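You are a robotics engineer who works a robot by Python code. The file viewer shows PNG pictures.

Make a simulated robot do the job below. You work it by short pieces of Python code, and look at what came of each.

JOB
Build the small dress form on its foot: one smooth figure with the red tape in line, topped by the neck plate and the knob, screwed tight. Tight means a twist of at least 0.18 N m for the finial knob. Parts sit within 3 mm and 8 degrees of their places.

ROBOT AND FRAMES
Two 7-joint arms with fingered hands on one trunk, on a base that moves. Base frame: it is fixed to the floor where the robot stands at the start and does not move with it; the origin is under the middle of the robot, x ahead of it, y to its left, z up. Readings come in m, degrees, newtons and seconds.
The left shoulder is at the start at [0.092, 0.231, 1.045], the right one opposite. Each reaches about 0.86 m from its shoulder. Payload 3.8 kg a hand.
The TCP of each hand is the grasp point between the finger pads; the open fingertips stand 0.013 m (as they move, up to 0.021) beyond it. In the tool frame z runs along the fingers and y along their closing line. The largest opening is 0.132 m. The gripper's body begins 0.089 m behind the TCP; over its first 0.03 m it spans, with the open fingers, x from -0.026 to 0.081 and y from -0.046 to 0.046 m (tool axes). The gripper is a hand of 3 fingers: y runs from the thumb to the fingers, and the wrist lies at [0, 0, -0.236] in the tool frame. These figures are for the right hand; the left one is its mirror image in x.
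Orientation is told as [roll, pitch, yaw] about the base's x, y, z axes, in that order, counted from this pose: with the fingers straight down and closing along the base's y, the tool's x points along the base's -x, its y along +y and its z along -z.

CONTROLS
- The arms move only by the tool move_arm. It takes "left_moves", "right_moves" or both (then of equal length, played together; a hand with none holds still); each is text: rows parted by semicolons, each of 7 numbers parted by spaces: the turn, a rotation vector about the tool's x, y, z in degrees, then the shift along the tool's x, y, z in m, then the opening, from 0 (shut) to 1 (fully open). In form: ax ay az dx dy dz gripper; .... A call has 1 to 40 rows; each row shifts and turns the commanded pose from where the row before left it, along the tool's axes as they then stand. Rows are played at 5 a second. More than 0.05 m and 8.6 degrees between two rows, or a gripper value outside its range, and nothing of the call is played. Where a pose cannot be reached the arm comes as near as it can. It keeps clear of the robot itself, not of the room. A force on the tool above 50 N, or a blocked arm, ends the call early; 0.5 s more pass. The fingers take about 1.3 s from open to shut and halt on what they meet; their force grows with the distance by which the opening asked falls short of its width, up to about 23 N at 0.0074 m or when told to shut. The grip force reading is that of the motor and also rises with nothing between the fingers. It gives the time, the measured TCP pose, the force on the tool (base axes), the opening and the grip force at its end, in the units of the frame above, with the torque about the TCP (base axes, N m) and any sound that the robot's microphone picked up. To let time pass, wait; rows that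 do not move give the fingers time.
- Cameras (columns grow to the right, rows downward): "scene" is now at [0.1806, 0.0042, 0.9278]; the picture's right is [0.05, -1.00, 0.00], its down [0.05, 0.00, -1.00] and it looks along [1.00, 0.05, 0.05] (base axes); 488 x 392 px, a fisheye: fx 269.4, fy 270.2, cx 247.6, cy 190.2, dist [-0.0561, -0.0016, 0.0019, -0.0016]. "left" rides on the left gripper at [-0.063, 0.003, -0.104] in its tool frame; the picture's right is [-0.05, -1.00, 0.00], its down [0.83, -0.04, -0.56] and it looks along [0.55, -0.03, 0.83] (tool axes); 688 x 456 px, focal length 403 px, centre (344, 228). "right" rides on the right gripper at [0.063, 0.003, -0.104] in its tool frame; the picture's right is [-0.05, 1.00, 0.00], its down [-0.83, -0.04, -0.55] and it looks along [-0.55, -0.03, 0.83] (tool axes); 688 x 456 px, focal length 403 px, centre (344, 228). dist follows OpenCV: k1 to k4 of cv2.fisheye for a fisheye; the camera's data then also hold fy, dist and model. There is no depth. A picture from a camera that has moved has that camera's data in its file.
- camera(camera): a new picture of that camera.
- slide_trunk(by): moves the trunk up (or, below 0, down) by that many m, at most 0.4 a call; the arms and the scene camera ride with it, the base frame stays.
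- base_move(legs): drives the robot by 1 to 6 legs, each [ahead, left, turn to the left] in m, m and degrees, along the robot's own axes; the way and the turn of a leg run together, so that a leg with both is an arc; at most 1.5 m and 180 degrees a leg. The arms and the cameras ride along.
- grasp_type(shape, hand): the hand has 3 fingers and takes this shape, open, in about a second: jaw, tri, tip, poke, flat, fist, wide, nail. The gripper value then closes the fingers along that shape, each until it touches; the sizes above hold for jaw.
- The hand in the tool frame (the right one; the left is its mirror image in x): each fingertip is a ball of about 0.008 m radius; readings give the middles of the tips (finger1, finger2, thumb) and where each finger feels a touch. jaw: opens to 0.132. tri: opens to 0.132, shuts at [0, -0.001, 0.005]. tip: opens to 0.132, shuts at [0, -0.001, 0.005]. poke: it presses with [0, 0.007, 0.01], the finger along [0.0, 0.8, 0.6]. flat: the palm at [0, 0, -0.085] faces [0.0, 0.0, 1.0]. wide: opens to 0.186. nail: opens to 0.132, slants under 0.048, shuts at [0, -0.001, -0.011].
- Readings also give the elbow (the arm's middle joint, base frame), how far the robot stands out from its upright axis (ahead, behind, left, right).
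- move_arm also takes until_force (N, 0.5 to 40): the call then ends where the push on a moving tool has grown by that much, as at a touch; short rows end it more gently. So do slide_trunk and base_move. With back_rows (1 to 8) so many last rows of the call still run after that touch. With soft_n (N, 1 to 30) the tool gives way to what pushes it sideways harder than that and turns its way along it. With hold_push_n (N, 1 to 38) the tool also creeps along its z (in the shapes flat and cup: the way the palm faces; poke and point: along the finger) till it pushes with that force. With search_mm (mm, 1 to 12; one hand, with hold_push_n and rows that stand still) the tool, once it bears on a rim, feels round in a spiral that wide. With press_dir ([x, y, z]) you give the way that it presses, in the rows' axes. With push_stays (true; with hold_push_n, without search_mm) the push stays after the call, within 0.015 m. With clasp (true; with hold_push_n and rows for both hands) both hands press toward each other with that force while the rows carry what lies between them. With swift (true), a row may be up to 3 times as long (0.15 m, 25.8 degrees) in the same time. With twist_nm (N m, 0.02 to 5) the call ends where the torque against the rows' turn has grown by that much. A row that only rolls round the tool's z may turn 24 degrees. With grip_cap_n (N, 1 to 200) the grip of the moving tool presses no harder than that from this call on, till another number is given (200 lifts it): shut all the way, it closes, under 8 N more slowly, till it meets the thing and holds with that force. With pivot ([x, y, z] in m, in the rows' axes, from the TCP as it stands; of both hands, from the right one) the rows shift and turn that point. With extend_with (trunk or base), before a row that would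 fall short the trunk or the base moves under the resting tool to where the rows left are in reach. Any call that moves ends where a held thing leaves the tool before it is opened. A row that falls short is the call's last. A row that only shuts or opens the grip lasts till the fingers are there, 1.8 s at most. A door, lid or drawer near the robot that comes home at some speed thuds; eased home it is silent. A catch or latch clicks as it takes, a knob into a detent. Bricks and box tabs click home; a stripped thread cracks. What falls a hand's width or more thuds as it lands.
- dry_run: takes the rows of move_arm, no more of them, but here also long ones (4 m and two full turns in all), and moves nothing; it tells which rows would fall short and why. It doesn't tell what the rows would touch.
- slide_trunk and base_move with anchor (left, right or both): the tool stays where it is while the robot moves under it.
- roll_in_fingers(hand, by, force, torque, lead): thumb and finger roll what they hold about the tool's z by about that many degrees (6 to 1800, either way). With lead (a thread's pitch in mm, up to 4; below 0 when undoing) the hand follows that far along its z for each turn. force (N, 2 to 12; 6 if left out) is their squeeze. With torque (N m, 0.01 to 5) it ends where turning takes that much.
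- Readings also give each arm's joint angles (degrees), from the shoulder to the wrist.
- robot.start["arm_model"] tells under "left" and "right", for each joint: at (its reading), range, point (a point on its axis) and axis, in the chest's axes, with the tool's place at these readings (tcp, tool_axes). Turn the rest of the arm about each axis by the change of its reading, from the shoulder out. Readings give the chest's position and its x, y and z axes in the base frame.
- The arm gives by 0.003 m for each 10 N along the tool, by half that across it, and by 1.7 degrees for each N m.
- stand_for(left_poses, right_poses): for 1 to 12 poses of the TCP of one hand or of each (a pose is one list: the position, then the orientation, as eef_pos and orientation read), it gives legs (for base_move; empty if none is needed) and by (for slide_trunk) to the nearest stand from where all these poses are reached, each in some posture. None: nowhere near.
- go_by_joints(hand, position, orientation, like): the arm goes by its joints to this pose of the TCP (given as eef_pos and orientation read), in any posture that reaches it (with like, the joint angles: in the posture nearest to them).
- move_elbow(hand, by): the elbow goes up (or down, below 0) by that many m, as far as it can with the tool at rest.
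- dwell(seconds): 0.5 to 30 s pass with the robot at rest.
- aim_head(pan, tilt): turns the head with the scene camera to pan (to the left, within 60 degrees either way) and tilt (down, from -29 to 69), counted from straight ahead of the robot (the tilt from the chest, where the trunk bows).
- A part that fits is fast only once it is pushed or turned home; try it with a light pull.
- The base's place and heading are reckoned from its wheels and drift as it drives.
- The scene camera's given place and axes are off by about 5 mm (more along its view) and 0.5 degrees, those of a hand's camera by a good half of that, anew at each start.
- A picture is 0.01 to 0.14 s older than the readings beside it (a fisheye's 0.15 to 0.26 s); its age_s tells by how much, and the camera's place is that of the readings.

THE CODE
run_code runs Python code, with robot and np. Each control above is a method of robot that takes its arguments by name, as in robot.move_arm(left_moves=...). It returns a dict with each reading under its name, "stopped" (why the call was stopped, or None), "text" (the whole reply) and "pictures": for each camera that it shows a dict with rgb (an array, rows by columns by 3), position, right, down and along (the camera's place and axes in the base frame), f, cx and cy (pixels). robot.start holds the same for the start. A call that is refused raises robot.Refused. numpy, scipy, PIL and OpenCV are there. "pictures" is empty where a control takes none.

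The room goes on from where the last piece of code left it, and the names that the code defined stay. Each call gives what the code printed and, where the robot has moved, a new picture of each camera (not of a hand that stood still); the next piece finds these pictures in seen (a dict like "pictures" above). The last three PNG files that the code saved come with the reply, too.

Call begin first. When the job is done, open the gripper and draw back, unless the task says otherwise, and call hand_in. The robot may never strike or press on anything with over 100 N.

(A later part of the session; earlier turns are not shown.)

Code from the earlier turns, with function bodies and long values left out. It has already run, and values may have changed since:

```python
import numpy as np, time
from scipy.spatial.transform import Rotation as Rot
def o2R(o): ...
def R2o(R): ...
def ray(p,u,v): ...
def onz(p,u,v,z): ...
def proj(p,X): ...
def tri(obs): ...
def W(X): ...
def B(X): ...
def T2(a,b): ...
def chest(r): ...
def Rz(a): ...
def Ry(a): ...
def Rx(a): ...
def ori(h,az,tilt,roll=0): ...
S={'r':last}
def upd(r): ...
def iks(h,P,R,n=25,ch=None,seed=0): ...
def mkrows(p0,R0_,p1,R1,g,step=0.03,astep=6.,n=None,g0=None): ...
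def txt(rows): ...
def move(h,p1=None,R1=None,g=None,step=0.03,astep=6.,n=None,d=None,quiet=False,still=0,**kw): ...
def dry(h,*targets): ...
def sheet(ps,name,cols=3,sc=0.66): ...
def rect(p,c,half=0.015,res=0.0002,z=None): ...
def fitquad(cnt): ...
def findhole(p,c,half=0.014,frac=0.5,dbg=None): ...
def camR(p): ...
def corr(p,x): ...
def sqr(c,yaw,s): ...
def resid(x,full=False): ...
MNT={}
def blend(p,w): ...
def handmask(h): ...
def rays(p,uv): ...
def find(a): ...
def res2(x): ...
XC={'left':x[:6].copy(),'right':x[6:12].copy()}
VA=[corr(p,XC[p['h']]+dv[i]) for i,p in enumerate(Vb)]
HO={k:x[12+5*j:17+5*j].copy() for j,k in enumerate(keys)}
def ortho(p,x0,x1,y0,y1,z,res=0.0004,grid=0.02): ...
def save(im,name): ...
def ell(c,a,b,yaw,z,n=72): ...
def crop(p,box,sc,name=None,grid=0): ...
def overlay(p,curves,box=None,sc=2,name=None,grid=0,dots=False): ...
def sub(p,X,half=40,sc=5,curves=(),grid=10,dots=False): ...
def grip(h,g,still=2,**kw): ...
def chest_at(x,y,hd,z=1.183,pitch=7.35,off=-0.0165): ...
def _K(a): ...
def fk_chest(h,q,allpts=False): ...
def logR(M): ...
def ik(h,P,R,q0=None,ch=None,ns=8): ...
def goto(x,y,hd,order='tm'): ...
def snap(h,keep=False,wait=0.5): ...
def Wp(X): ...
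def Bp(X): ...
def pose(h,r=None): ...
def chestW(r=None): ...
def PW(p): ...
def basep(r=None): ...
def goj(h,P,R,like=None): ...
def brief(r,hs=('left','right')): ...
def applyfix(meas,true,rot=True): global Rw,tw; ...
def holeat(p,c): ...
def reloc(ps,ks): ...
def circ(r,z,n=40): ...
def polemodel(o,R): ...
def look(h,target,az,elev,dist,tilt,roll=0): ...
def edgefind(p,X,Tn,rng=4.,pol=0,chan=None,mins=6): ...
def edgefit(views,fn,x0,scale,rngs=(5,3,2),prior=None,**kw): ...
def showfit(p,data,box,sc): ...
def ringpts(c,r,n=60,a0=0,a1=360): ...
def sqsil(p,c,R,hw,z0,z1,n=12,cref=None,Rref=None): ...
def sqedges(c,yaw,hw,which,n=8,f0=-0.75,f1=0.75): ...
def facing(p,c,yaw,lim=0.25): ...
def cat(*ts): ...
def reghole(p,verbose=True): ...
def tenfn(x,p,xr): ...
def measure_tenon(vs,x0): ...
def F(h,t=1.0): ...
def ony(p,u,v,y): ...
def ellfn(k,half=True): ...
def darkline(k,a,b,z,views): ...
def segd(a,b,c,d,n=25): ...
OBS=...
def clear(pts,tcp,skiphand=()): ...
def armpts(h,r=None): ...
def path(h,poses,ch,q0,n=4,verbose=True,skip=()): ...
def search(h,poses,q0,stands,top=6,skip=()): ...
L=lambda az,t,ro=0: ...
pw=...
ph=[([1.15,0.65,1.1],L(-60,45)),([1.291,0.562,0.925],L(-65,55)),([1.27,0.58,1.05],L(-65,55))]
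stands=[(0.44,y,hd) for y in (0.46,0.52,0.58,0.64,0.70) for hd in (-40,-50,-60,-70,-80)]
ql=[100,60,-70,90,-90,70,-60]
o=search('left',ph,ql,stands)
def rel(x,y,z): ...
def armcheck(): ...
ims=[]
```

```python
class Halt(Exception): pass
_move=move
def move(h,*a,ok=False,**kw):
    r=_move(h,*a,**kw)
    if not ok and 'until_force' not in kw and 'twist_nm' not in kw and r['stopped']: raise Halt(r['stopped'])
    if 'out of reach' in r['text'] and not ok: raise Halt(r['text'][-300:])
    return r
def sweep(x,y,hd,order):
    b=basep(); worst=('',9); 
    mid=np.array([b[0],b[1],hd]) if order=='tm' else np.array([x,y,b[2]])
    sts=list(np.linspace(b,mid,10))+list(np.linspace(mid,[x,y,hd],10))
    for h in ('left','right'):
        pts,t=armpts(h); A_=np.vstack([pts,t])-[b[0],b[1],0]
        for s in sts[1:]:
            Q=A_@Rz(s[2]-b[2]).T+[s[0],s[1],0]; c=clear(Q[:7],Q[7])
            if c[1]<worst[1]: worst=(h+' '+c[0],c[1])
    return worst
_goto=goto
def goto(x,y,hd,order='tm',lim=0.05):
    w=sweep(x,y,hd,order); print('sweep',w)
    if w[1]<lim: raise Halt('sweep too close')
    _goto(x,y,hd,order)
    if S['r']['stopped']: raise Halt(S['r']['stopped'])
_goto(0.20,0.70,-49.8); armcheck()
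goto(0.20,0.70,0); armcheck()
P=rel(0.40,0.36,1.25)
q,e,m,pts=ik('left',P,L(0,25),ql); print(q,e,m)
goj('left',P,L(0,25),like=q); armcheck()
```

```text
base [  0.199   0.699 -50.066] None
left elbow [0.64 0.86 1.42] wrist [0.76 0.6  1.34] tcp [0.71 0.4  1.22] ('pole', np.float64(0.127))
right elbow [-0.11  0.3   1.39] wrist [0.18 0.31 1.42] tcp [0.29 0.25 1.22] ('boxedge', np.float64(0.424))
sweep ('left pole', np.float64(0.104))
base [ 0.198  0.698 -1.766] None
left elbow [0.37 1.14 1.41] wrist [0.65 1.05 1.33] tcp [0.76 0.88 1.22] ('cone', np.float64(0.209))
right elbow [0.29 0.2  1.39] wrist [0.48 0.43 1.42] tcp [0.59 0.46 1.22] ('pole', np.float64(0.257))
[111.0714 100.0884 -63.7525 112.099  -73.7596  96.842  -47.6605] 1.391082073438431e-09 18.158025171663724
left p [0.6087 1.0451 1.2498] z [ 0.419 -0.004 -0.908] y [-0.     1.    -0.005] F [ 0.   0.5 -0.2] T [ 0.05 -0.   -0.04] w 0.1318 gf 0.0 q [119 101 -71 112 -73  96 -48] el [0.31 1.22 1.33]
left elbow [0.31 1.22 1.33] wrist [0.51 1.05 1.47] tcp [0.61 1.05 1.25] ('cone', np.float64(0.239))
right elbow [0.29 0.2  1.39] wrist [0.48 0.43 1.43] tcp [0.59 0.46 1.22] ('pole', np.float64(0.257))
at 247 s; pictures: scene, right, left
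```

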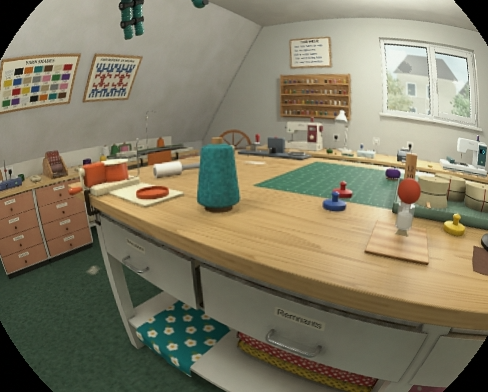

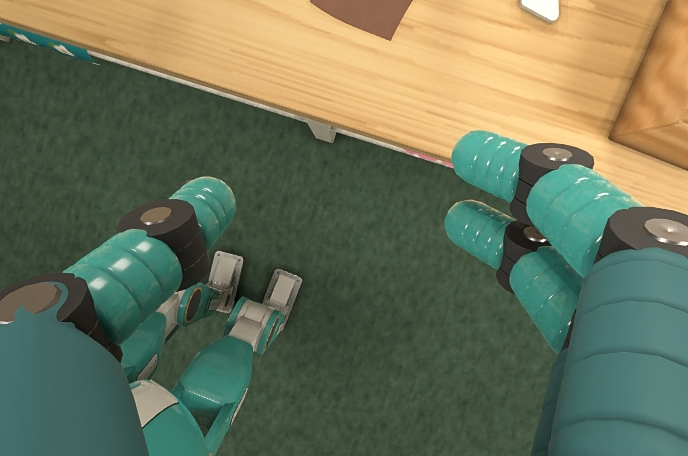

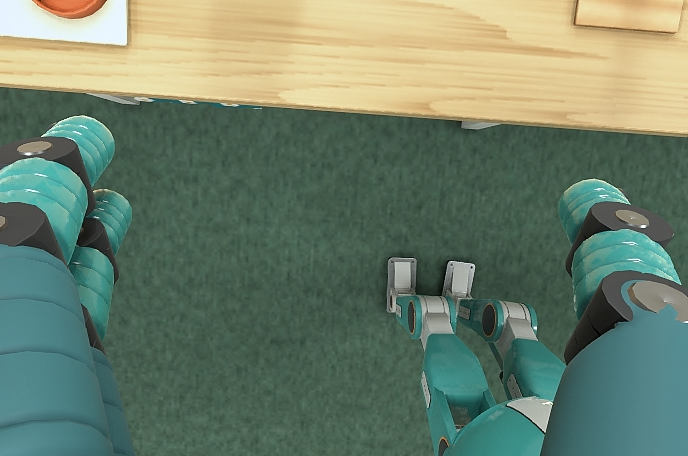

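```python
move('left',rel(0.36,0.47,1.22),L(0,20))
goto(0.39,0.70,-50,'tm'); armcheck()
p1=snap('left')
move('left',[0.84,0.78,1.2],L(0,15)); armcheck()
p2=snap('left')
save(p1['rgb'],'a.png')
```

```text
left p [0.5725 1.1573 1.2199] z [ 0.345  0.001 -0.938] y [0.002 1.    0.002] F [ 0.3 -0.7 -0.9] T [ 0.04 -0.01  0.02] w 0.1318 gf 0.0 q [112 115 -73 107 -72  97 -68] el [0.24 1.24 1.3 ]
sweep ('left post', np.float64(0.105))
base [  0.397   0.703 -49.366] None
left elbow [0.82 1.04 1.3 ] wrist [0.93 0.8  1.44] tcp [0.98 0.74 1.22] ('post', np.float64(0.112))
right elbow [0.09 0.31 1.39] wrist [0.38 0.31 1.42] tcp [0.48 0.26 1.22] ('boxedge', np.float64(0.264))
left p [0.8386 0.7821 1.2013] z [ 0.264  0.002 -0.965] y [-0.003  1.     0.002] F [-0.1 -0.2  0.3] T [ 0.   -0.03  0.02] w 0.1318 gf 0.2 q [113 117 -59 134 -60 113   5] el [0.81 1.05 1.31]
left elbow [0.81 1.05 1.3 ] wrist [0.78 0.78 1.43] tcp [0.84 0.78 1.2 ] ('post', np.float64(0.118))
right elbow [0.09 0.31 1.39] wrist [0.38 0.31 1.42] tcp [0.49 0.26 1.22] ('boxedge', np.float64(0.263))
at 256 s; pictures: scene, right, left, a.png
```

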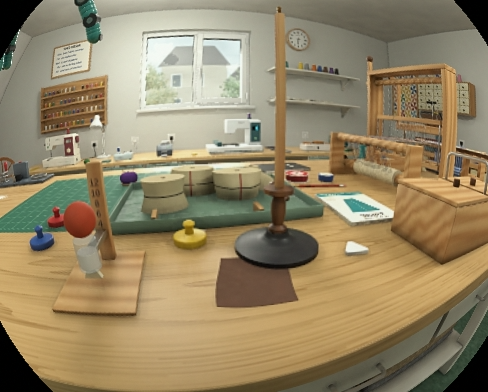

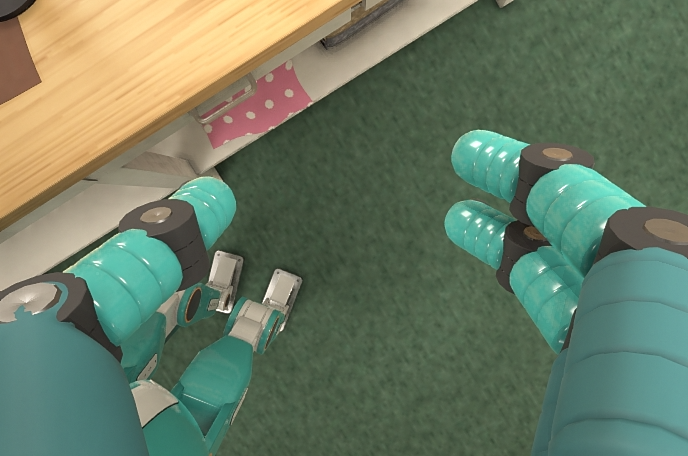

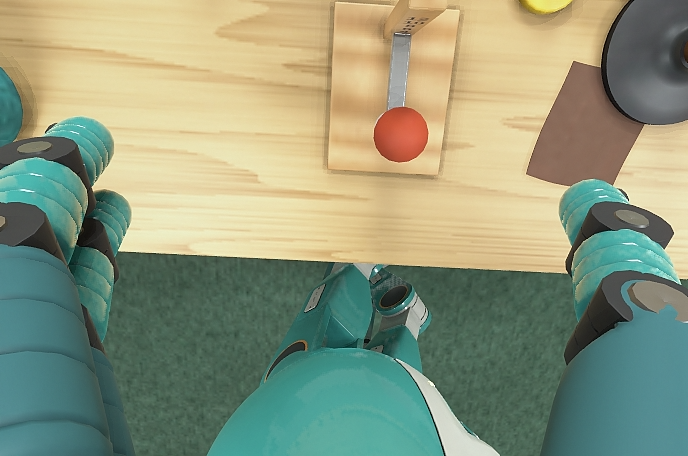

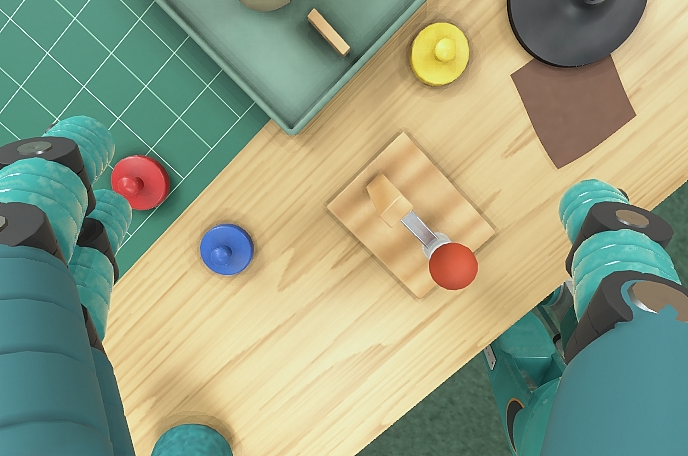

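```python
for z in (0.88,0.95): print(onz(p2,345,348,z))
print(onz(p2,345,262,0.88))
move('left',[1.0,0.72,1.16],L(-30,35))
goto(0.44,0.70,basep()[2])
move('left',[1.15,0.62,1.12],L(-30,35)); armcheck()
p1=snap('left')
move('left',[1.20,0.56,1.10],L(-20,45)); armcheck()
p2=snap('left')
reloc([p1,p2],['bust','waist','hip','sh','plate'])
save(p1['rgb'],'a.png')
```

```text
[0.5614 0.7639 0.88  ]
[0.6112 0.7674 0.95  ]
[0.6799 0.7705 0.88  ]
left p [1.0007 0.7186 1.1611] z [ 0.498 -0.287 -0.818] y [0.499 0.866 0.   ] F [0.1 0.  0. ] T [-0.02  0.01  0.  ] w 0.1318 gf 0.1 q [103 122 -75 126 -90  75 -40] el [0.8  1.07 1.3 ]
sweep ('left post', np.float64(0.064))
base [  0.437   0.703 -49.366] None
left p [1.1528 0.6194 1.1171] z [ 0.496 -0.285 -0.82 ] y [ 0.498  0.867 -0.   ] F [-0.2  0.  -0.9] T [-0.02  0.03  0.01] w 0.1318 gf 0.0 q [ 94  99 -78 101 -98  67 -43] el [0.92 0.96 1.29]
left elbow [0.92 0.96 1.29] wrist [1.03 0.69 1.31] tcp [1.15 0.62 1.12] ('post', np.float64(0.17))
right elbow [0.13 0.3  1.38] wrist [0.42 0.31 1.42] tcp [0.53 0.25 1.22] ('boxedge', np.float64(0.234))
left p [1.1983 0.5587 1.0995] z [ 0.664 -0.243 -0.707] y [ 0.343  0.939 -0.001] F [0.1 0.  0.1] T [-0.    0.01  0.  ] w 0.1318 gf 0.0 q [  96   88  -84   94 -116   64  -23] el [0.94 0.9  1.28]
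left elbow [0.94 0.9  1.28] wrist [1.04 0.62 1.27] tcp [1.2  0.56 1.1 ] ('pole', np.float64(0.142))
right elbow [0.13 0.3  1.38] wrist [0.42 0.31 1.43] tcp [0.53 0.25 1.22] ('boxedge', np.float64(0.235))
waist [1.1 6.4 0. ] yaw 14.6 (14.7) side 12.3
plate [2.4 6.4 0. ] yaw 2.1 (1.2) side 12.2
waist [1.1 7.  0. ] yaw 15.0 (14.7) side 12.3
hip [1. 8. 0.] yaw -9.9 (-10.3) side 12.3
sh [1.8 8.7 0. ] yaw -11.9 (-12.5) side 12.2
fix: shift mm [-1.5 -7.3] rot -0.34 rms mm 0.45 n 5
at 264 s; pictures: scene, right, left, a.png
```

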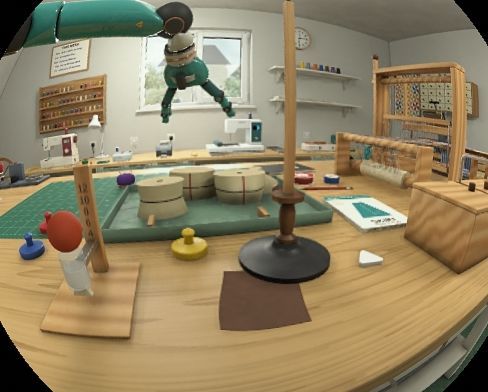

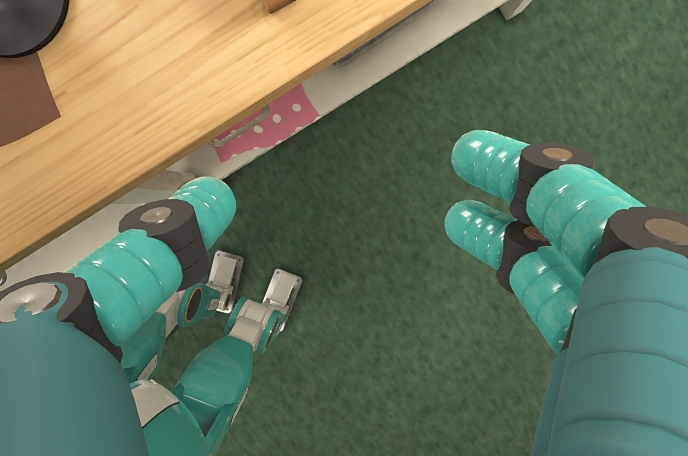

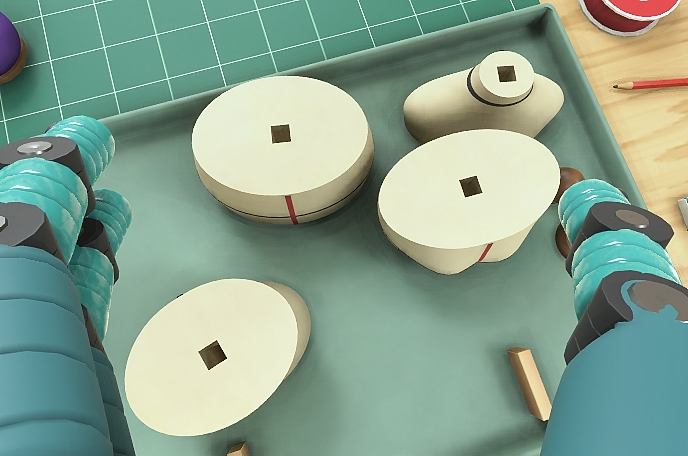

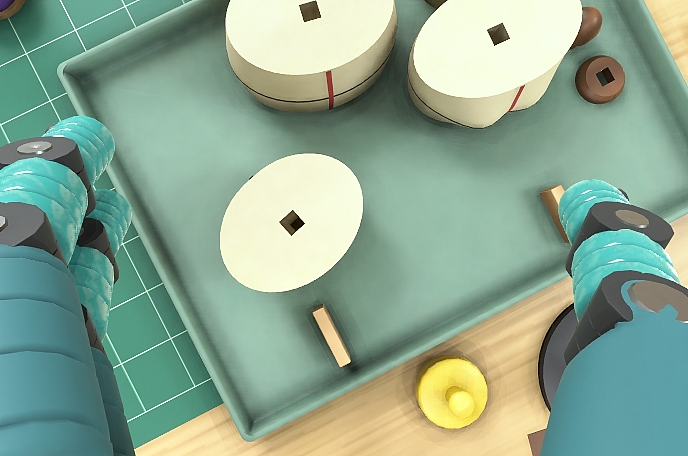

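```python
wc=HO['waist'][:3].copy()
move('left',[wc[0],wc[1],1.06],L(-75.3,0),g=0.85); armcheck()
move('left',[wc[0],wc[1],0.99],L(-75.3,0),step=0.015)
p=snap('left'); print(holeat(p,wc))
r=move('left',[wc[0],wc[1],0.941],L(-75.3,0),step=0.008,until_force=3)
if not r['stopped']:
    r=grip('left',0.3,still=3,grip_cap_n=10); brief(r,['left']); print(r['left_fingertips'])
    r=move('left',d=[0,0,0.02],step=0.005,still=5)
```

```text
left p [1.1639 0.6404 1.0624] z [-0.005 -0.001 -1.   ] y [ 0.967  0.254 -0.005] F [-0.4  0.1 -0.4] T [-0.01 -0.01  0.01] w 0.1095 gf 0.0 q [  96   79  -82   58  -77   94 -116] el [0.95 0.85 1.27]
left elbow [0.95 0.85 1.27] wrist [1.17 0.64 1.3 ] tcp [1.16 0.64 1.06] ('post', np.float64(0.172))
right elbow [0.13 0.3  1.38] wrist [0.42 0.31 1.42] tcp [0.53 0.25 1.22] ('boxedge', np.float64(0.235))
left p [1.1656 0.6416 0.9899] z [ 0.006 -0.    -1.   ] y [0.967 0.255 0.005] F [-0.  -0.2 -0.9] T [0.01 0.   0.01] w 0.1095 gf 0.1 q [  88   79  -82   62  -77   85 -114] el [0.96 0.86 1.24]
(array([1.1655, 0.6391, 0.9579]), np.float64(14.771018154068985), np.float64(0.01234974396225586))
left p [1.1671 0.6405 0.9428] z [ 0.002  0.004 -1.   ] y [0.966 0.257 0.003] F [ 1.1 -0.1 -0.2] T [ 0.01 -0.02  0.  ] w 0.1095 gf 0.0 q [  83   76  -85   61  -76   80 -115] el [0.96 0.85 1.22]
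left p [1.1672 0.6405 0.9426] z [ 0.004  0.005 -1.   ] y [0.966 0.257 0.005] F [-0.8  0.7  0.9] T [ 0.03 -0.07 -0.01] w 0.0698 gf 10.8 q [  83   76  -85   61  -76   80 -115] el [0.96 0.85 1.22]
  stopped: None ['left_mean force: [-0.12, -0.01, 0.12]', 'left_touch: [[-0.01, 0.0339, 0.0044], [0.0102, 0.0345, 0.0038], [-0.0001, -0.0429, -0.0172]]', 'right_mean force: [-0.2, -0.17, 0.09]']
[[-0.0127, 0.0392, 0.0051], [0.012, 0.0386, 0.0049], [0.0005, -0.0484, 0.0041]]
left p [1.1659 0.6416 0.9611] z [ 0.002  0.004 -1.   ] y [0.966 0.257 0.003] F [-0.8  0.6 -1. ] T [-0.01 -0.04 -0.02] w 0.0698 gf 9.6 q [  84   77  -84   61  -76   82 -114] el [0.96 0.85 1.23]
  stopped: None ['left_mean force: [-0.2, -0.41, -0.61]', 'left_touch: [[-0.01, 0.0344, 0.0046], [0.01, 0.0344, 0.0034], [-0.0001, -0.043, -0.0174]]', 'right_mean force: [0.0, -0.12, -0.13]']
at 276 s; pictures: scene, left
```

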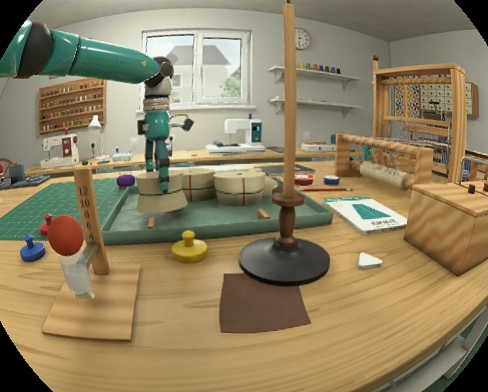

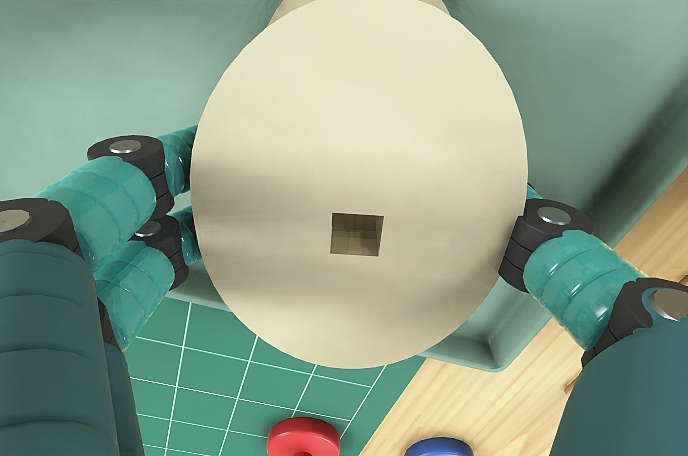

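```python
SEC={'hip':[0.0595,0.0435,0.068],'waist':[0.0545,0.042,0.072],'bust':[0.064,0.040,0.068],'sh':[0.0195,0.0195,0.064]}
HH=0.0062
def secR(x): return Rot.from_rotvec(np.radians([x[3],x[4],0])).as_matrix()@Rz(x[5])
def topfn(a,b,n=72,hole=True):
    t=np.linspace(0,2*np.pi,n,endpoint=False)
    def fn(x,p,xr):
        aa,bb,hh=(x[6],x[7],x[8]) if len(x)>6 else (a,b,HH)
        P=np.stack([bb*np.cos(t),aa*np.sin(t),0*t],1); T=np.stack([-bb*np.sin(t),aa*np.cos(t),0*t],1); T/=np.linalg.norm(T,axis=1)[:,None]
        if hole: P,T=cat((P,T),sqedges([0,0,0],0,hh,range(4),6))
        R=secR(x); return P@R.T+x[:3],T@R.T
    return fn
# refine the top outlines from the calibrated views
for k in SEC:
    vs=[VA[i] for i in (2,3,4,11,12,13,14,18)]
    x,q,d=edgefit(vs,topfn(*SEC[k][:2]),np.r_[HO[k][:3],0,0,HO[k][3],SEC[k][:2],HH],[1e-3]*3+[1]*3+[1e-3]*3,rngs=(3,2,1.5))
    print(k,x,q); SEC[k][:2]=x[6:8]; HO[k][3]=x[5]
p=snap('left')
def fitsec(k,views,x0,rngs=(25,12,6,3,2),show='a.png'):
    x,q,d=edgefit(views,topfn(*SEC[k][:2]),x0,[1e-3]*3+[1]*3,rngs=rngs)
    R=secR(x); print(k,'top',x[:3],'axis',R[:,2].round(3),'yaw %.1f'%x[5],'bottom',x[:3]-R[:,2]*SEC[k][2],q)
    if show:
        ims=[]
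        for p,dd in zip(views,d):
            im=overlay(p,[topfn(*SEC[k][:2])(x,p,x)[0]],sc=1.5 if len(views)==1 else 1,dots=True); ims.append(im)
        save(np.hstack(ims),show)
    return x
c0=onz(p,357,234,0.978)
xw=fitsec('waist',[p],np.r_[c0,0,0,14.7])
```

```text
hip [  1.291    0.5619   0.954    0.0174  -0.1187 -10.2381   0.0598   0.0432   0.0062] (0.08, 657)
waist [ 1.1653  0.6404  0.958   0.0659 -0.2768 14.8611  0.054   0.0411  0.0062] (0.14, 681)
bust [ 1.1604  0.4756  0.954   0.0071  0.2496 -6.1002  0.0642  0.0398  0.0063] (0.14, 765)
sh [  1.2899   0.392    0.95    -0.023   -0.1236 -12.1712   0.0205   0.0187   0.0062] (0.08, 704)
waist top [1.1647 0.6405 0.9775] axis [-0.004  0.002  1.   ] yaw 15.7 bottom [1.165  0.6403 0.9055] (0.29, 85)
at 276 s; pictures: scene, a.png
```

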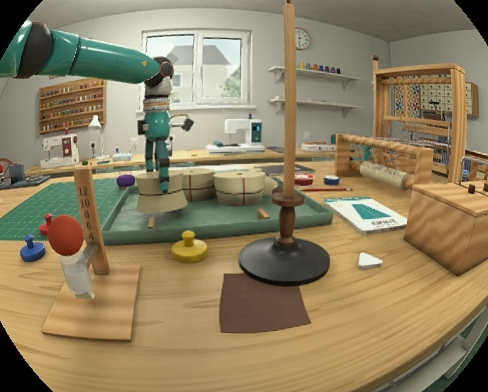

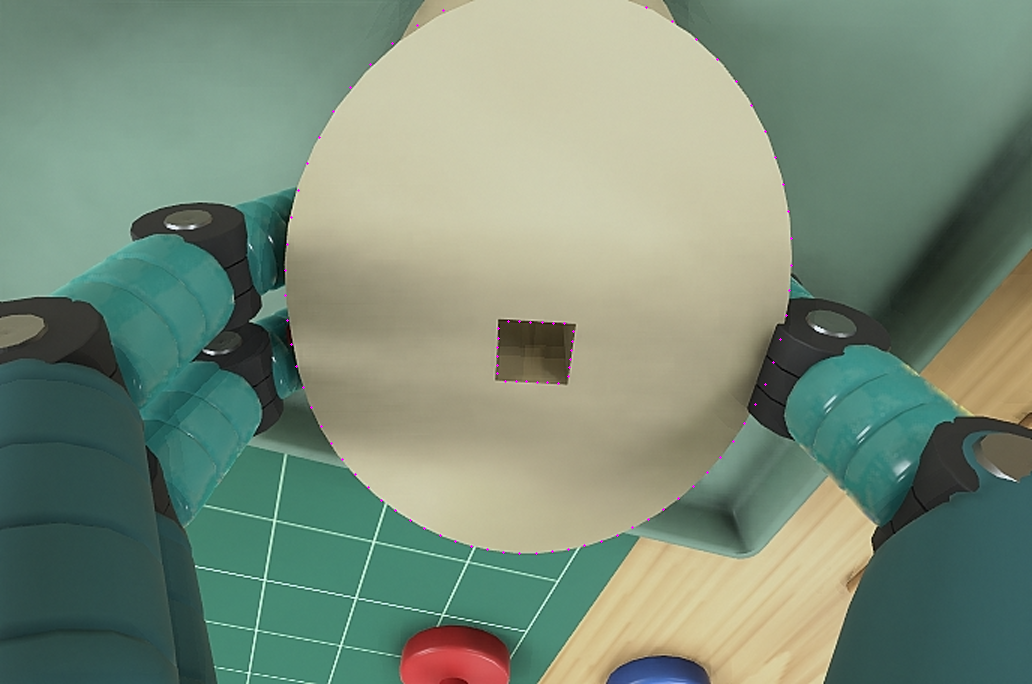

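```python
move('left',[1.155,0.645,1.04],L(-75.3,0),step=0.015,quiet=True)
for az in (-15,45,99):
    move('left',[1.152,0.645,1.04],L(az,0),astep=6); armcheck()
move('left',[1.152,0.645,0.955],L(99,0),step=0.012)
p=snap('left'); xw=fitsec('waist',[p],np.r_[onz(p,357,234,0.971),0,0,190])
```

```text
left p [1.1512 0.643  1.0415] z [ 0.003 -0.003 -1.   ] y [ 0.259  0.966 -0.002] F [0.4 0.8 0. ] T [-0.04 -0.05  0.01] w 0.0698 gf 10.5 q [ 95  82 -86  66 -75  90 -52] el [0.95 0.86 1.27]
  stopped: None ['left_touch: [[-0.0098, 0.0345, 0.0046], [0.0092, 0.0338, 0.0046], [0.0, -0.043, -0.0169]]']
left elbow [0.95 0.86 1.27] wrist [1.15 0.64 1.28] tcp [1.15 0.64 1.04] ('post', np.float64(0.16))
right elbow [0.13 0.3  1.38] wrist [0.42 0.31 1.42] tcp [0.53 0.25 1.22] ('boxedge', np.float64(0.235))
left p [1.1524 0.6458 1.0393] z [ 0.002  0.002 -1.   ] y [-0.709  0.705 -0.   ] F [ 0.4 -0.7 -1.1] T [-0.02  0.02  0.01] w 0.0698 gf 9.7 q [ 97  82 -89  66 -73  89   8] el [0.95 0.86 1.27]
  stopped: None ['left_touch: [[-0.0101, 0.0338, 0.004], [0.01, 0.034, 0.0038], [-0.0003, -0.0422, -0.0164]]']
left elbow [0.95 0.86 1.27] wrist [1.15 0.65 1.28] tcp [1.15 0.65 1.04] ('post', np.float64(0.159))
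right elbow [0.13 0.3  1.38] wrist [0.42 0.31 1.42] tcp [0.52 0.25 1.22] ('boxedge', np.float64(0.236))
left p [1.1511 0.6443 1.0403] z [-0.003 -0.004 -1.   ] y [-0.987 -0.158  0.003] F [ 0.8  1.1 -0.3] T [0.04 0.01 0.02] w 0.0698 gf 10.4 q [ 99  82 -93  65 -71  88  61] el [0.95 0.86 1.28]
  stopped: None ['left_touch: [[-0.01, 0.0344, 0.004], [0.0104, 0.0342, 0.0043], [-0.0005, -0.0431, -0.0176]]']
left elbow [0.95 0.86 1.28] wrist [1.15 0.65 1.28] tcp [1.15 0.64 1.04] ('post', np.float64(0.159))
right elbow [0.12 0.3  1.38] wrist [0.42 0.31 1.42] tcp [0.52 0.25 1.22] ('boxedge', np.float64(0.237))
left p [1.153  0.6463 0.9537] z [-0.004  0.003 -1.   ] y [-0.988 -0.155  0.003] F [-0.   0.3 -0.1] T [-0.   -0.04  0.03] w 0.0698 gf 10.1 q [ 90  80 -94  67 -72  77  62] el [0.96 0.86 1.25]
  stopped: None ['left_touch: [[-0.0103, 0.034, 0.004], [0.0098, 0.0343, 0.0046], [0.0003, -0.0429, -0.0162]]']
waist top [1.155  0.6459 0.971 ] axis [-0.002 -0.011  1.   ] yaw 189.6 bottom [1.1552 0.6467 0.899 ] (0.29, 86)
at 288 s; pictures: scene, left, a.png
```

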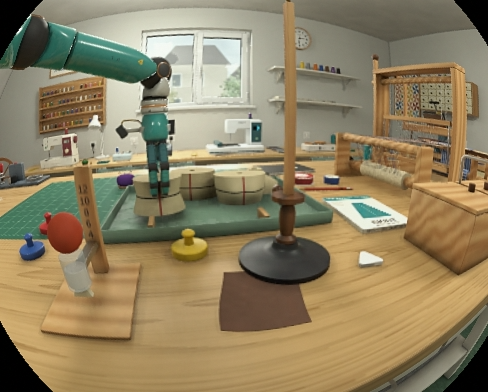

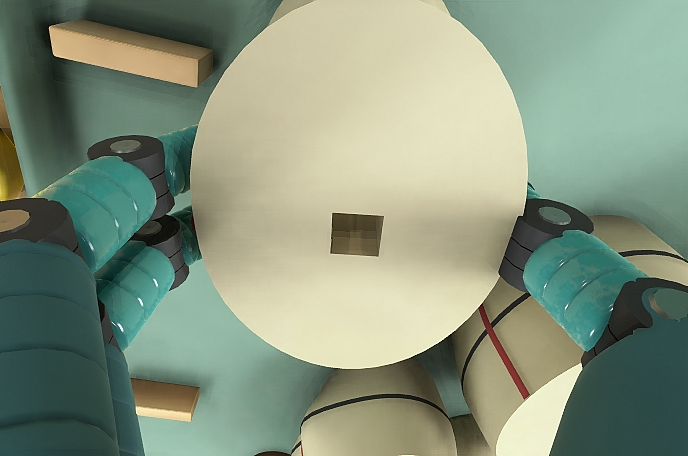

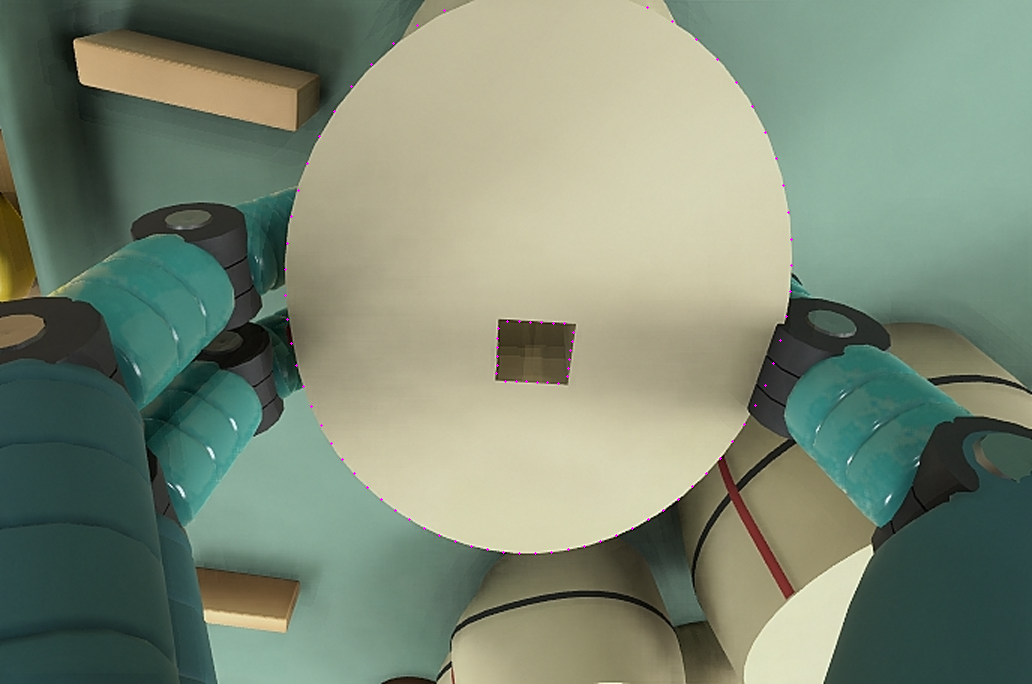

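```python
r=move('left',d=[0,0,-0.018],step=0.002,until_force=2)
print(F('left'))
grip('left',0.6,still=2); grip('left',0.85,still=2)
move('left',d=[0,0,0.10],step=0.015,quiet=True)
move('left',[1.16,0.65,1.07],L(20,10),quiet=True)
move('left',[1.17,0.66,1.07],L(-45,40),g=1.0); armcheck()
p1=snap('left')
o=holeat(p1,[1.155,0.646,0.958]); print(o); HO['waist'][:2]=o[0][:2]; HO['waist'][3]=o[1]
print(holeat(p1,HO['hip']),holeat(p1,HO['bust']))
hc=HO['hip'][:3].copy()
dry('left',([hc[0],hc[1],1.0],L(-65,55)),([hc[0],hc[1],0.925],L(-65,55)))
```

```text
left p [1.1527 0.6461 0.9403] z [-0.004  0.003 -1.   ] y [-0.988 -0.155  0.003] F [-0.1 -0.5  0.4] T [0.02 0.04 0.05] w 0.0697 gf 9.7 q [ 88  80 -94  67 -72  76  62] el [0.96 0.86 1.24]
  stopped: stopped in row 9 (left hand): the force on the tool changed by as much as was asked; the commanded pose now lies on the row's line, as far along as the tool got ['left_touch: [[-0.0109, 0.0344, 0.0043], [0.0104, 0.0337, 0.0037], [0.0007, -0.0429, -0.0175]]', "stopped in row 9 (left hand): the force on the tool changed by as much as was asked; the commanded pose now lies on the row's line, as far along as the tool got"]
[ 0.3863 -0.0004  0.68  ]
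left p [1.17   0.6608 1.0709] z [ 0.459 -0.446 -0.768] y [0.702 0.712 0.007] F [ 0.5  0.9 -0.2] T [-0.01  0.01 -0.01] w 0.1319 gf 0.0 q [ 90 110 -87 103 -88  44 -68] el [0.89 1.01 1.29]
left elbow [0.89 1.01 1.29] wrist [1.06 0.77 1.25] tcp [1.17 0.66 1.07] ('post', np.float64(0.147))
right elbow [0.13 0.3  1.38] wrist [0.42 0.31 1.42] tcp [0.53 0.25 1.22] ('boxedge', np.float64(0.235))
(array([1.1555, 0.6468, 0.958 ]), np.float64(9.33755173919611), np.float64(0.012389623826176827))
None None
every row is in reach
left fingertips at the last pose, as now bent (base frame): [[1.485, 0.048, 0.931], [1.484, 0.062, 0.911], [1.335, 0.047, 0.922]]
at 302 s; pictures: scene, left
```

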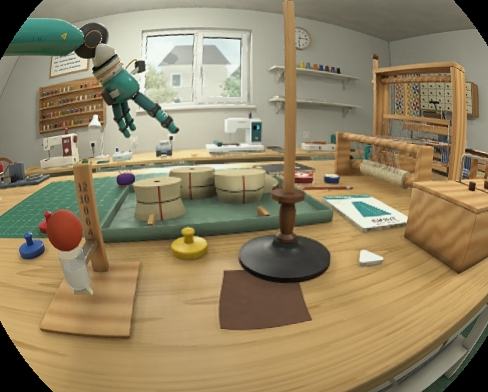

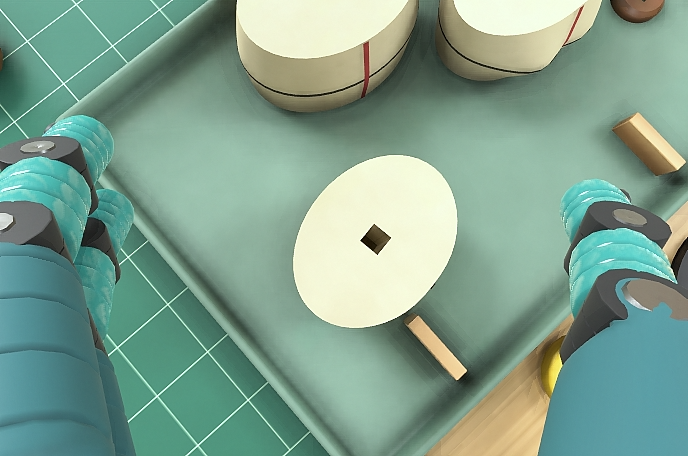

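```python
print('back-left',tri([(VA[0],231,77),(VA[1],32,101)]),'back-right',tri([(VA[0],608,101),(VA[1],404,84)]),'front-left',tri([(VA[0],176,376),(VA[4],40,98)]))
for az in (-72,-78,-84):
    print(az); dry('left',([hc[0],hc[1],1.0],L(az,55)),([hc[0],hc[1],0.928],L(az,55)))
    path('left',[([hc[0],hc[1],1.0],L(az,55)),([hc[0],hc[1],0.928],L(az,55))],chestW(),S['r']['left_joint angles'])
def tool_uv(h,u,v,x):
    t,Rm=MNT[h]; Mc=Rm@Rot.from_rotvec(XC[h][3:]).as_matrix(); tc=t+Rm@XC[h][:3]
    d=Mc@np.array([(u-344)/403.1,(v-228)/403.1,1]); return tc+d*(x-tc[0])/d[0]
print('open',tool_uv('left',631,218,-0.009),tool_uv('left',660,297,-0.010),tool_uv('left',32,148,-0.021),tool_uv('left',2,221,-0.022))
print('0.07',tool_uv('left',552,214,-0.009),tool_uv('left',675,300,-0.010),tool_uv('left',125,146,-0.021),tool_uv('left',12,219,-0.022))
```

```text
back-left (array([1.3607, 0.75  , 0.9123]), [0.0011426826102803747, 0.001142682610280203]) back-right (array([1.3594, 0.2992, 0.9092]), [5.732079431516778e-06, 5.732079431364822e-06]) front-left (array([1.032 , 0.7551, 0.9075]), [0.0005900877070495148, 0.000590087707048948])
-72
every row is in reach
left fingertips at the last pose, as now bent (base frame): [[1.484, 0.04, 0.934], [1.485, 0.053, 0.914], [1.335, 0.056, 0.925]]
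    [  69.   76.  -71.   41.  -28.   46. -157.] err 0.0000 marg 15 [0.96 0.87 1.18] ('post', np.float64(0.119))
    [  57.   66.  -46.   32.  -46.   49. -160.] err 0.0000 marg 12 [0.95 0.85 1.12] ('post', np.float64(0.068))
-78
left hand would fall short: row 3 (row 3: joint 7 at its end (1 is at the shoulder); short by 0.06 m and 0.0 degrees; the last pose is in reach with the trunk moved by -0.15 m; with extend_with the robot looks for a place from which the rows are in reach)
left fingertips at the last pose, as now bent (base frame): [[1.482, 0.032, 0.934], [1.484, 0.045, 0.914], [1.335, 0.064, 0.925]]
    [  73.   68.  -72.   22.  -25.   61. -167.] err 0.0000 marg 5 [0.96 0.82 1.17] ('post', np.float64(0.084))
    [  67.   56.  -37.    6.  -54.   66. -172.] err 0.0176 marg 0 [0.95 0.78 1.13] ('post', np.float64(0.027))
-84
left hand would fall short: row 2, 3 (row 2: joint 7 at its end (1 is at the shoulder); short by 0.014 m and 3.0 degrees; the last pose is in reach with the trunk moved by -0.05 m; with extend_with the robot looks for a place from which the rows are in reach)
left fingertips at the last pose, as now bent (base frame): [[1.479, 0.025, 0.934], [1.483, 0.038, 0.914], [1.337, 0.072, 0.925]]
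    [  75.   61.  -58.    7.  -39.   74. -172.] err 0.0211 marg 0 [0.96 0.78 1.16] ('post', np.float64(0.06))
    [  67.   57.  -43.    7.  -48.   72. -172.] err 0.0441 marg 0 [0.95 0.78 1.13] ('post', np.float64(0.028))
open [-0.009  -0.071  -0.0155] [-0.01   -0.058  -0.0456] [-0.021   0.0687 -0.0194] [-0.022   0.0544 -0.0485]
0.07 [-0.009  -0.0509 -0.0156] [-0.01   -0.0604 -0.0462] [-0.021   0.0506 -0.0157] [-0.022   0.0534 -0.0478]
at 302 s; pictures: scene
```

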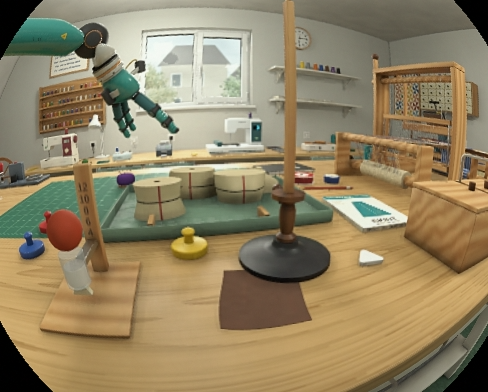

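```python
def setpose(h,P,R,n=1,tol=0.0012):
    "small corrections using the blended camera/arm pose"
    for i in range(n):
        p=snap(h); e=np.array(P)-p['tcp']
        if np.linalg.norm(e)<tol: return p
        _move(h,d=e,quiet=True)
    return snap(h)
Rh=L(-70,55); fwd=Rz(-70)@np.array([1,0,0])
move('left',[1.26,0.60,1.05],L(-65,50),quiet=True); armcheck()
move('left',np.r_[hc[:2],1.0]-fwd*0.004,Rh,step=0.015); armcheck()
p=snap('left'); o=holeat(p,hc); print(o,p['tcp'])
```

```text
left elbow [0.94 0.93 1.25] wrist [1.18 0.77 1.2 ] tcp [1.26 0.6  1.05] ('cone', np.float64(0.179))
right elbow [0.12 0.3  1.39] wrist [0.42 0.31 1.42] tcp [0.52 0.25 1.22] ('boxedge', np.float64(0.236))
left p [1.2872 0.5645 1.    ] z [ 0.282 -0.769 -0.574] y [0.939 0.343 0.002] F [-0.3  0.5  0.3] T [-0.01  0.01  0.01] w 0.1319 gf 0.0 q [  69   78  -74   46  -27   42 -155] el [0.96 0.88 1.19]
left elbow [0.96 0.88 1.19] wrist [1.22 0.75 1.14] tcp [1.29 0.56 1.  ] ('post', np.float64(0.132))
right elbow [0.12 0.3  1.39] wrist [0.42 0.31 1.42] tcp [0.52 0.25 1.22] ('boxedge', np.float64(0.236))
(array([1.291, 0.561, 0.954]), np.float64(-10.313572299549921), np.float64(0.012381158797624008)) [1.2874 0.5624 1.0006]
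at 307 s; pictures: scene, left
```

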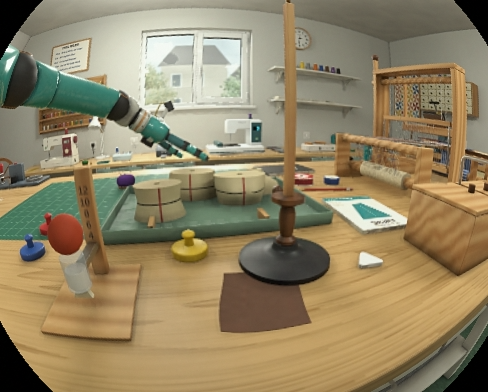

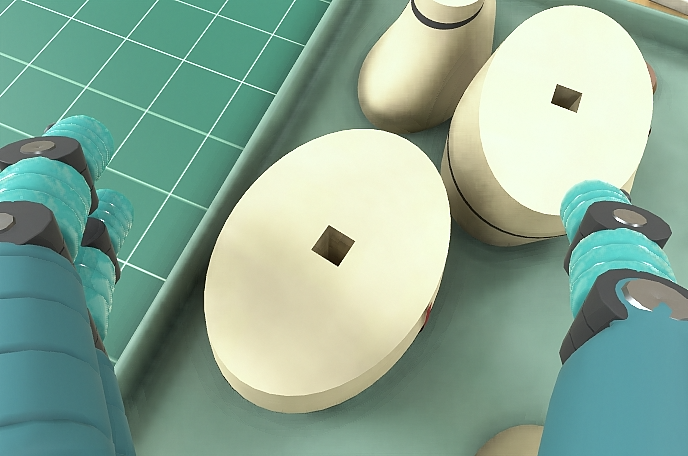

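```python
tgt=np.r_[o[0][:2],0.936]-fwd*0.003
r=move('left',d=tgt-p['tcp'],step=0.006,until_force=2.5); armcheck()
p=snap('left'); print(p['tcp'],holeat(p,hc))
if not r['stopped']:
    r=grip('left',0.5,still=3,grip_cap_n=14); brief(r,['left']); print(r['left_fingertips'])
    p=snap('left'); xh=fitsec('hip',[p],np.r_[o[0],0,0,-10.3])
```

```text
left p [1.2912 0.5669 0.9357] z [ 0.283 -0.769 -0.574] y [0.939 0.345 0.002] F [-0.5  0.5 -1. ] T [-0.02 -0.02 -0.01] w 0.1319 gf 0.1 q [  62   70  -70   37  -24   42 -164] el [0.96 0.86 1.15]
left elbow [0.96 0.86 1.15] wrist [1.22 0.75 1.07] tcp [1.29 0.57 0.94] ('post', np.float64(0.092))
right elbow [0.12 0.3  1.39] wrist [0.42 0.31 1.42] tcp [0.52 0.25 1.22] ('boxedge', np.float64(0.236))
[1.2921 0.5653 0.9366] (array([1.2914, 0.5613, 0.954 ]), np.float64(-10.135179529405285), np.float64(0.012429499546950284))
left p [1.2919 0.5667 0.935 ] z [ 0.282 -0.769 -0.574] y [0.939 0.343 0.001] F [0.8 0.4 0.8] T [-0.03  0.04 -0.06] w 0.0882 gf 13.8 q [  62   70  -70   37  -24   42 -164] el [0.96 0.86 1.14]
  stopped: None ['left_mean force: [-0.06, -0.02, 0.03]', 'left_touch: [[-0.0106, 0.0428, 0.0057], [0.0121, 0.0481, 0.0051], [0.0004, -0.0559, 0.0058]]', 'right_mean force: [-0.16, -0.03, 0.14]']
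[[-0.0116, 0.0463, 0.0043], [0.0116, 0.0536, 0.0046], [0.0004, -0.0609, 0.0042]]
hip top [1.2895 0.5607 0.9538] axis [-0.007  0.003  1.   ] yaw -8.5 bottom [1.2899 0.5605 0.8858] (0.18, 91)
at 312 s; pictures: scene, left, a.png
```

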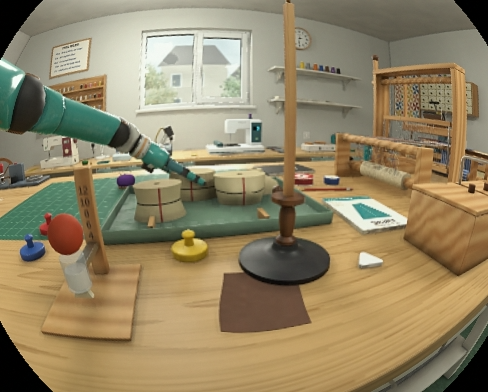

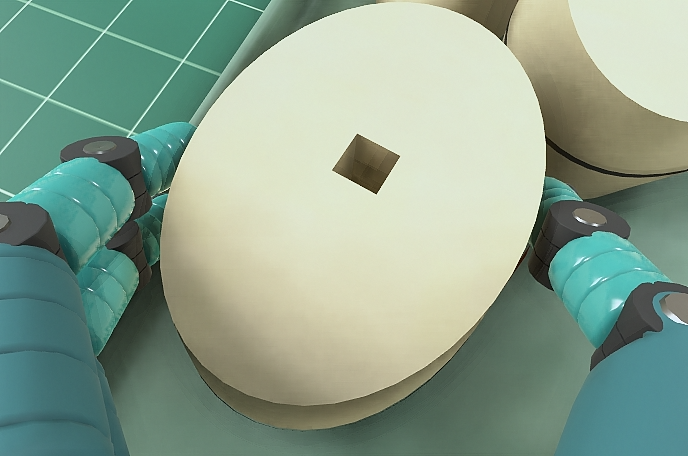

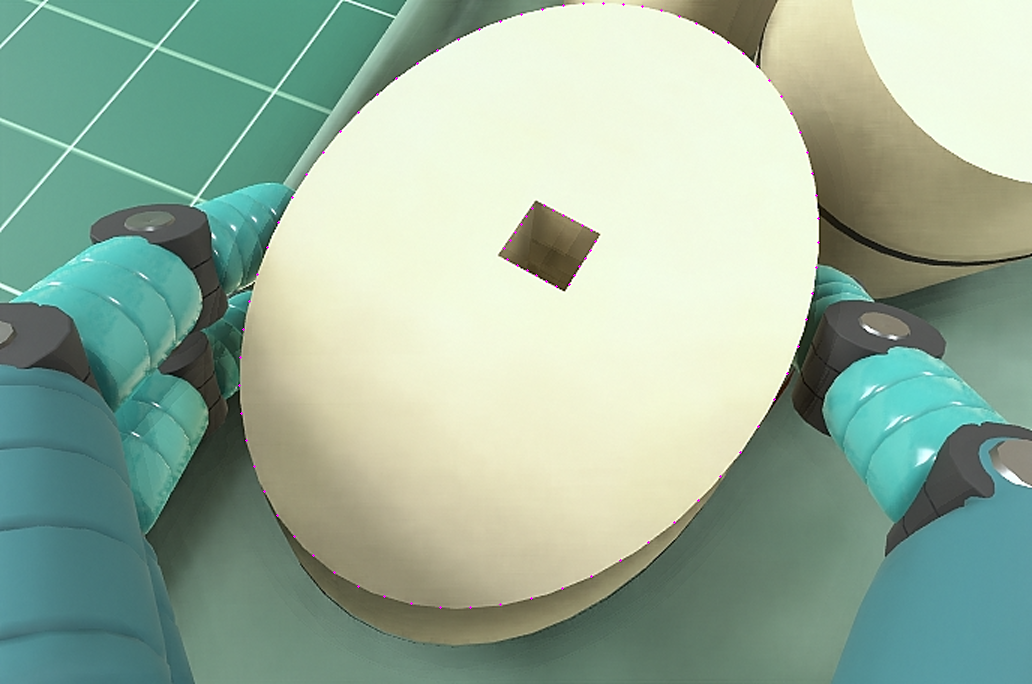

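```python
def inhand(p,x): return p['R'].T@(x[:3]-p['tcp']),p['R'].T@secR(x)
def x_from(c,R):
    z=R[:,2]; ax=np.cross([0,0,1],z); s=np.linalg.norm(ax); w=ax/(s+1e-12)*np.arcsin(min(s,1)); M=Rot.from_rotvec(w).as_matrix().T@R
    return np.r_[c,np.degrees(w[:2]),np.degrees(np.arctan2(M[1,0],M[0,0]))]
def track(h,k,ih,show='a.png',rngs=(8,4,2,1.5)):
    p=snap(h); x=fitsec(k,[p],x_from(p['tcp']+p['R']@ih[0],p['R']@ih[1]),rngs=rngs,show=show); ih2=inhand(p,x)
    print('  in hand mm',(ih2[0]*1e3).round(1),'moved mm',((ih2[0]-ih[0])*1e3).round(1),'turned deg',np.degrees(logR(ih2[1]@ih[1].T)).round(2))
    return ih2,x,p
ih=inhand(p,xh)
r=move('left',d=[0,0,0.03],step=0.005,still=5)
ih,x,p=track('left','hip',ih,show=None)
r=move('left',[1.26,0.62,1.08],L(-65,55),step=0.015,still=5)
ih,x,p=track('left','hip',ih,show=None)
stands=[(x,y,hd) for x in (0.26,0.32,0.38,0.44) for y in (0.4,0.48,0.56,0.64) for hd in (0,-15,-30,-45)]
pt=[([0.95,0.60,1.33],L(-60,55)),([0.922,0.455,1.34],L(-60,55)),([0.922,0.455,1.03],L(-60,55))]
o=search('left',pt,ql,stands,skip=('pole',),top=10); path('left',pt,chest_at(*o[0][3]),ql,skip=('pole',));
```

```text
left p [1.2914 0.5666 0.9656] z [ 0.28  -0.769 -0.575] y [0.94  0.341 0.002] F [ 0.1  0.3 -1.4] T [-0.02 -0.02  0.02] w 0.0877 gf 13.7 q [  66   74  -74   41  -23   42 -161] el [0.96 0.86 1.17]
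  stopped: None ['left_mean force: [-0.1, 0.04, -0.89]', 'left_touch: [[-0.0094, 0.0409, 0.0055], [0.0124, 0.0482, 0.0047], [0.0001, -0.0558, 0.0059]]', 'right_mean force: [0.03, 0.03, 0.25]']
hip top [1.2879 0.5616 0.9823] axis [-0.009  0.002  1.   ] yaw -8.5 bottom [1.2885 0.5615 0.9143] (0.17, 90)
  in hand mm [-16.   -4.6  -7.1] moved mm [ 0.2 -0.1  0.1] turned deg [-0.09 -0.12  0.03]
left p [1.2589 0.6191 1.0802] z [ 0.343 -0.74  -0.578] y [ 0.907  0.421 -0.   ] F [-0.  -0.2 -1. ] T [ 0.05 -0.01  0.02] w 0.0874 gf 13.8 q [  74   96  -78   69  -34   36 -139] el [0.93 0.96 1.25]
  stopped: None ['left_mean force: [-0.13, 0.16, -1.19]', 'left_touch: [[-0.0097, 0.0414, 0.0052], [0.0129, 0.0479, 0.0046], [-0.0005, -0.0549, 0.0064]]', 'right_mean force: [0.31, 0.06, -0.05]']
hip top [1.2575 0.6128 1.0964] axis [-0.007  0.002  1.   ] yaw -3.5 bottom [1.2579 0.6126 1.0284] (0.16, 82)
  in hand mm [-16.   -4.7  -7.1] moved mm [ 0.  -0.1  0.1] turned deg [-0.13 -0.06 -0.11]
marg 49 elbowz 1.20 clear 0.122 (0.38, 0.64, 0)
marg 49 elbowz 1.20 clear 0.123 (0.26, 0.64, -30)
marg 49 elbowz 1.20 clear 0.121 (0.32, 0.64, -15)
marg 47 elbowz 1.19 clear 0.123 (0.38, 0.56, 0)
marg 46 elbowz 1.18 clear 0.123 (0.32, 0.56, 0)
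marg 45 elbowz 1.20 clear 0.123 (0.32, 0.56, -15)
marg 44 elbowz 1.21 clear 0.123 (0.26, 0.56, -30)
marg 44 elbowz 1.18 clear 0.123 (0.26, 0.56, -15)
marg 41 elbowz 1.18 clear 0.123 (0.32, 0.48, 0)
marg 41 elbowz 1.19 clear 0.123 (0.38, 0.48, 0)
    [110.  47. -55.  75. -75.  63. -92.] err 0.0000 marg 52 [0.69 0.97 1.32] ('post', np.float64(0.241))
    [120.  29. -61.  63. -80.  59. -82.] err 0.0000 marg 50 [0.7  0.86 1.35] ('pole', np.float64(0.215))
    [  95.   29.  -80.   87. -115.   32.  -57.] err 0.0000 marg 49 [0.73 0.9  1.2 ] ('post', np.float64(0.122))
at 319 s; pictures: scene, left
```

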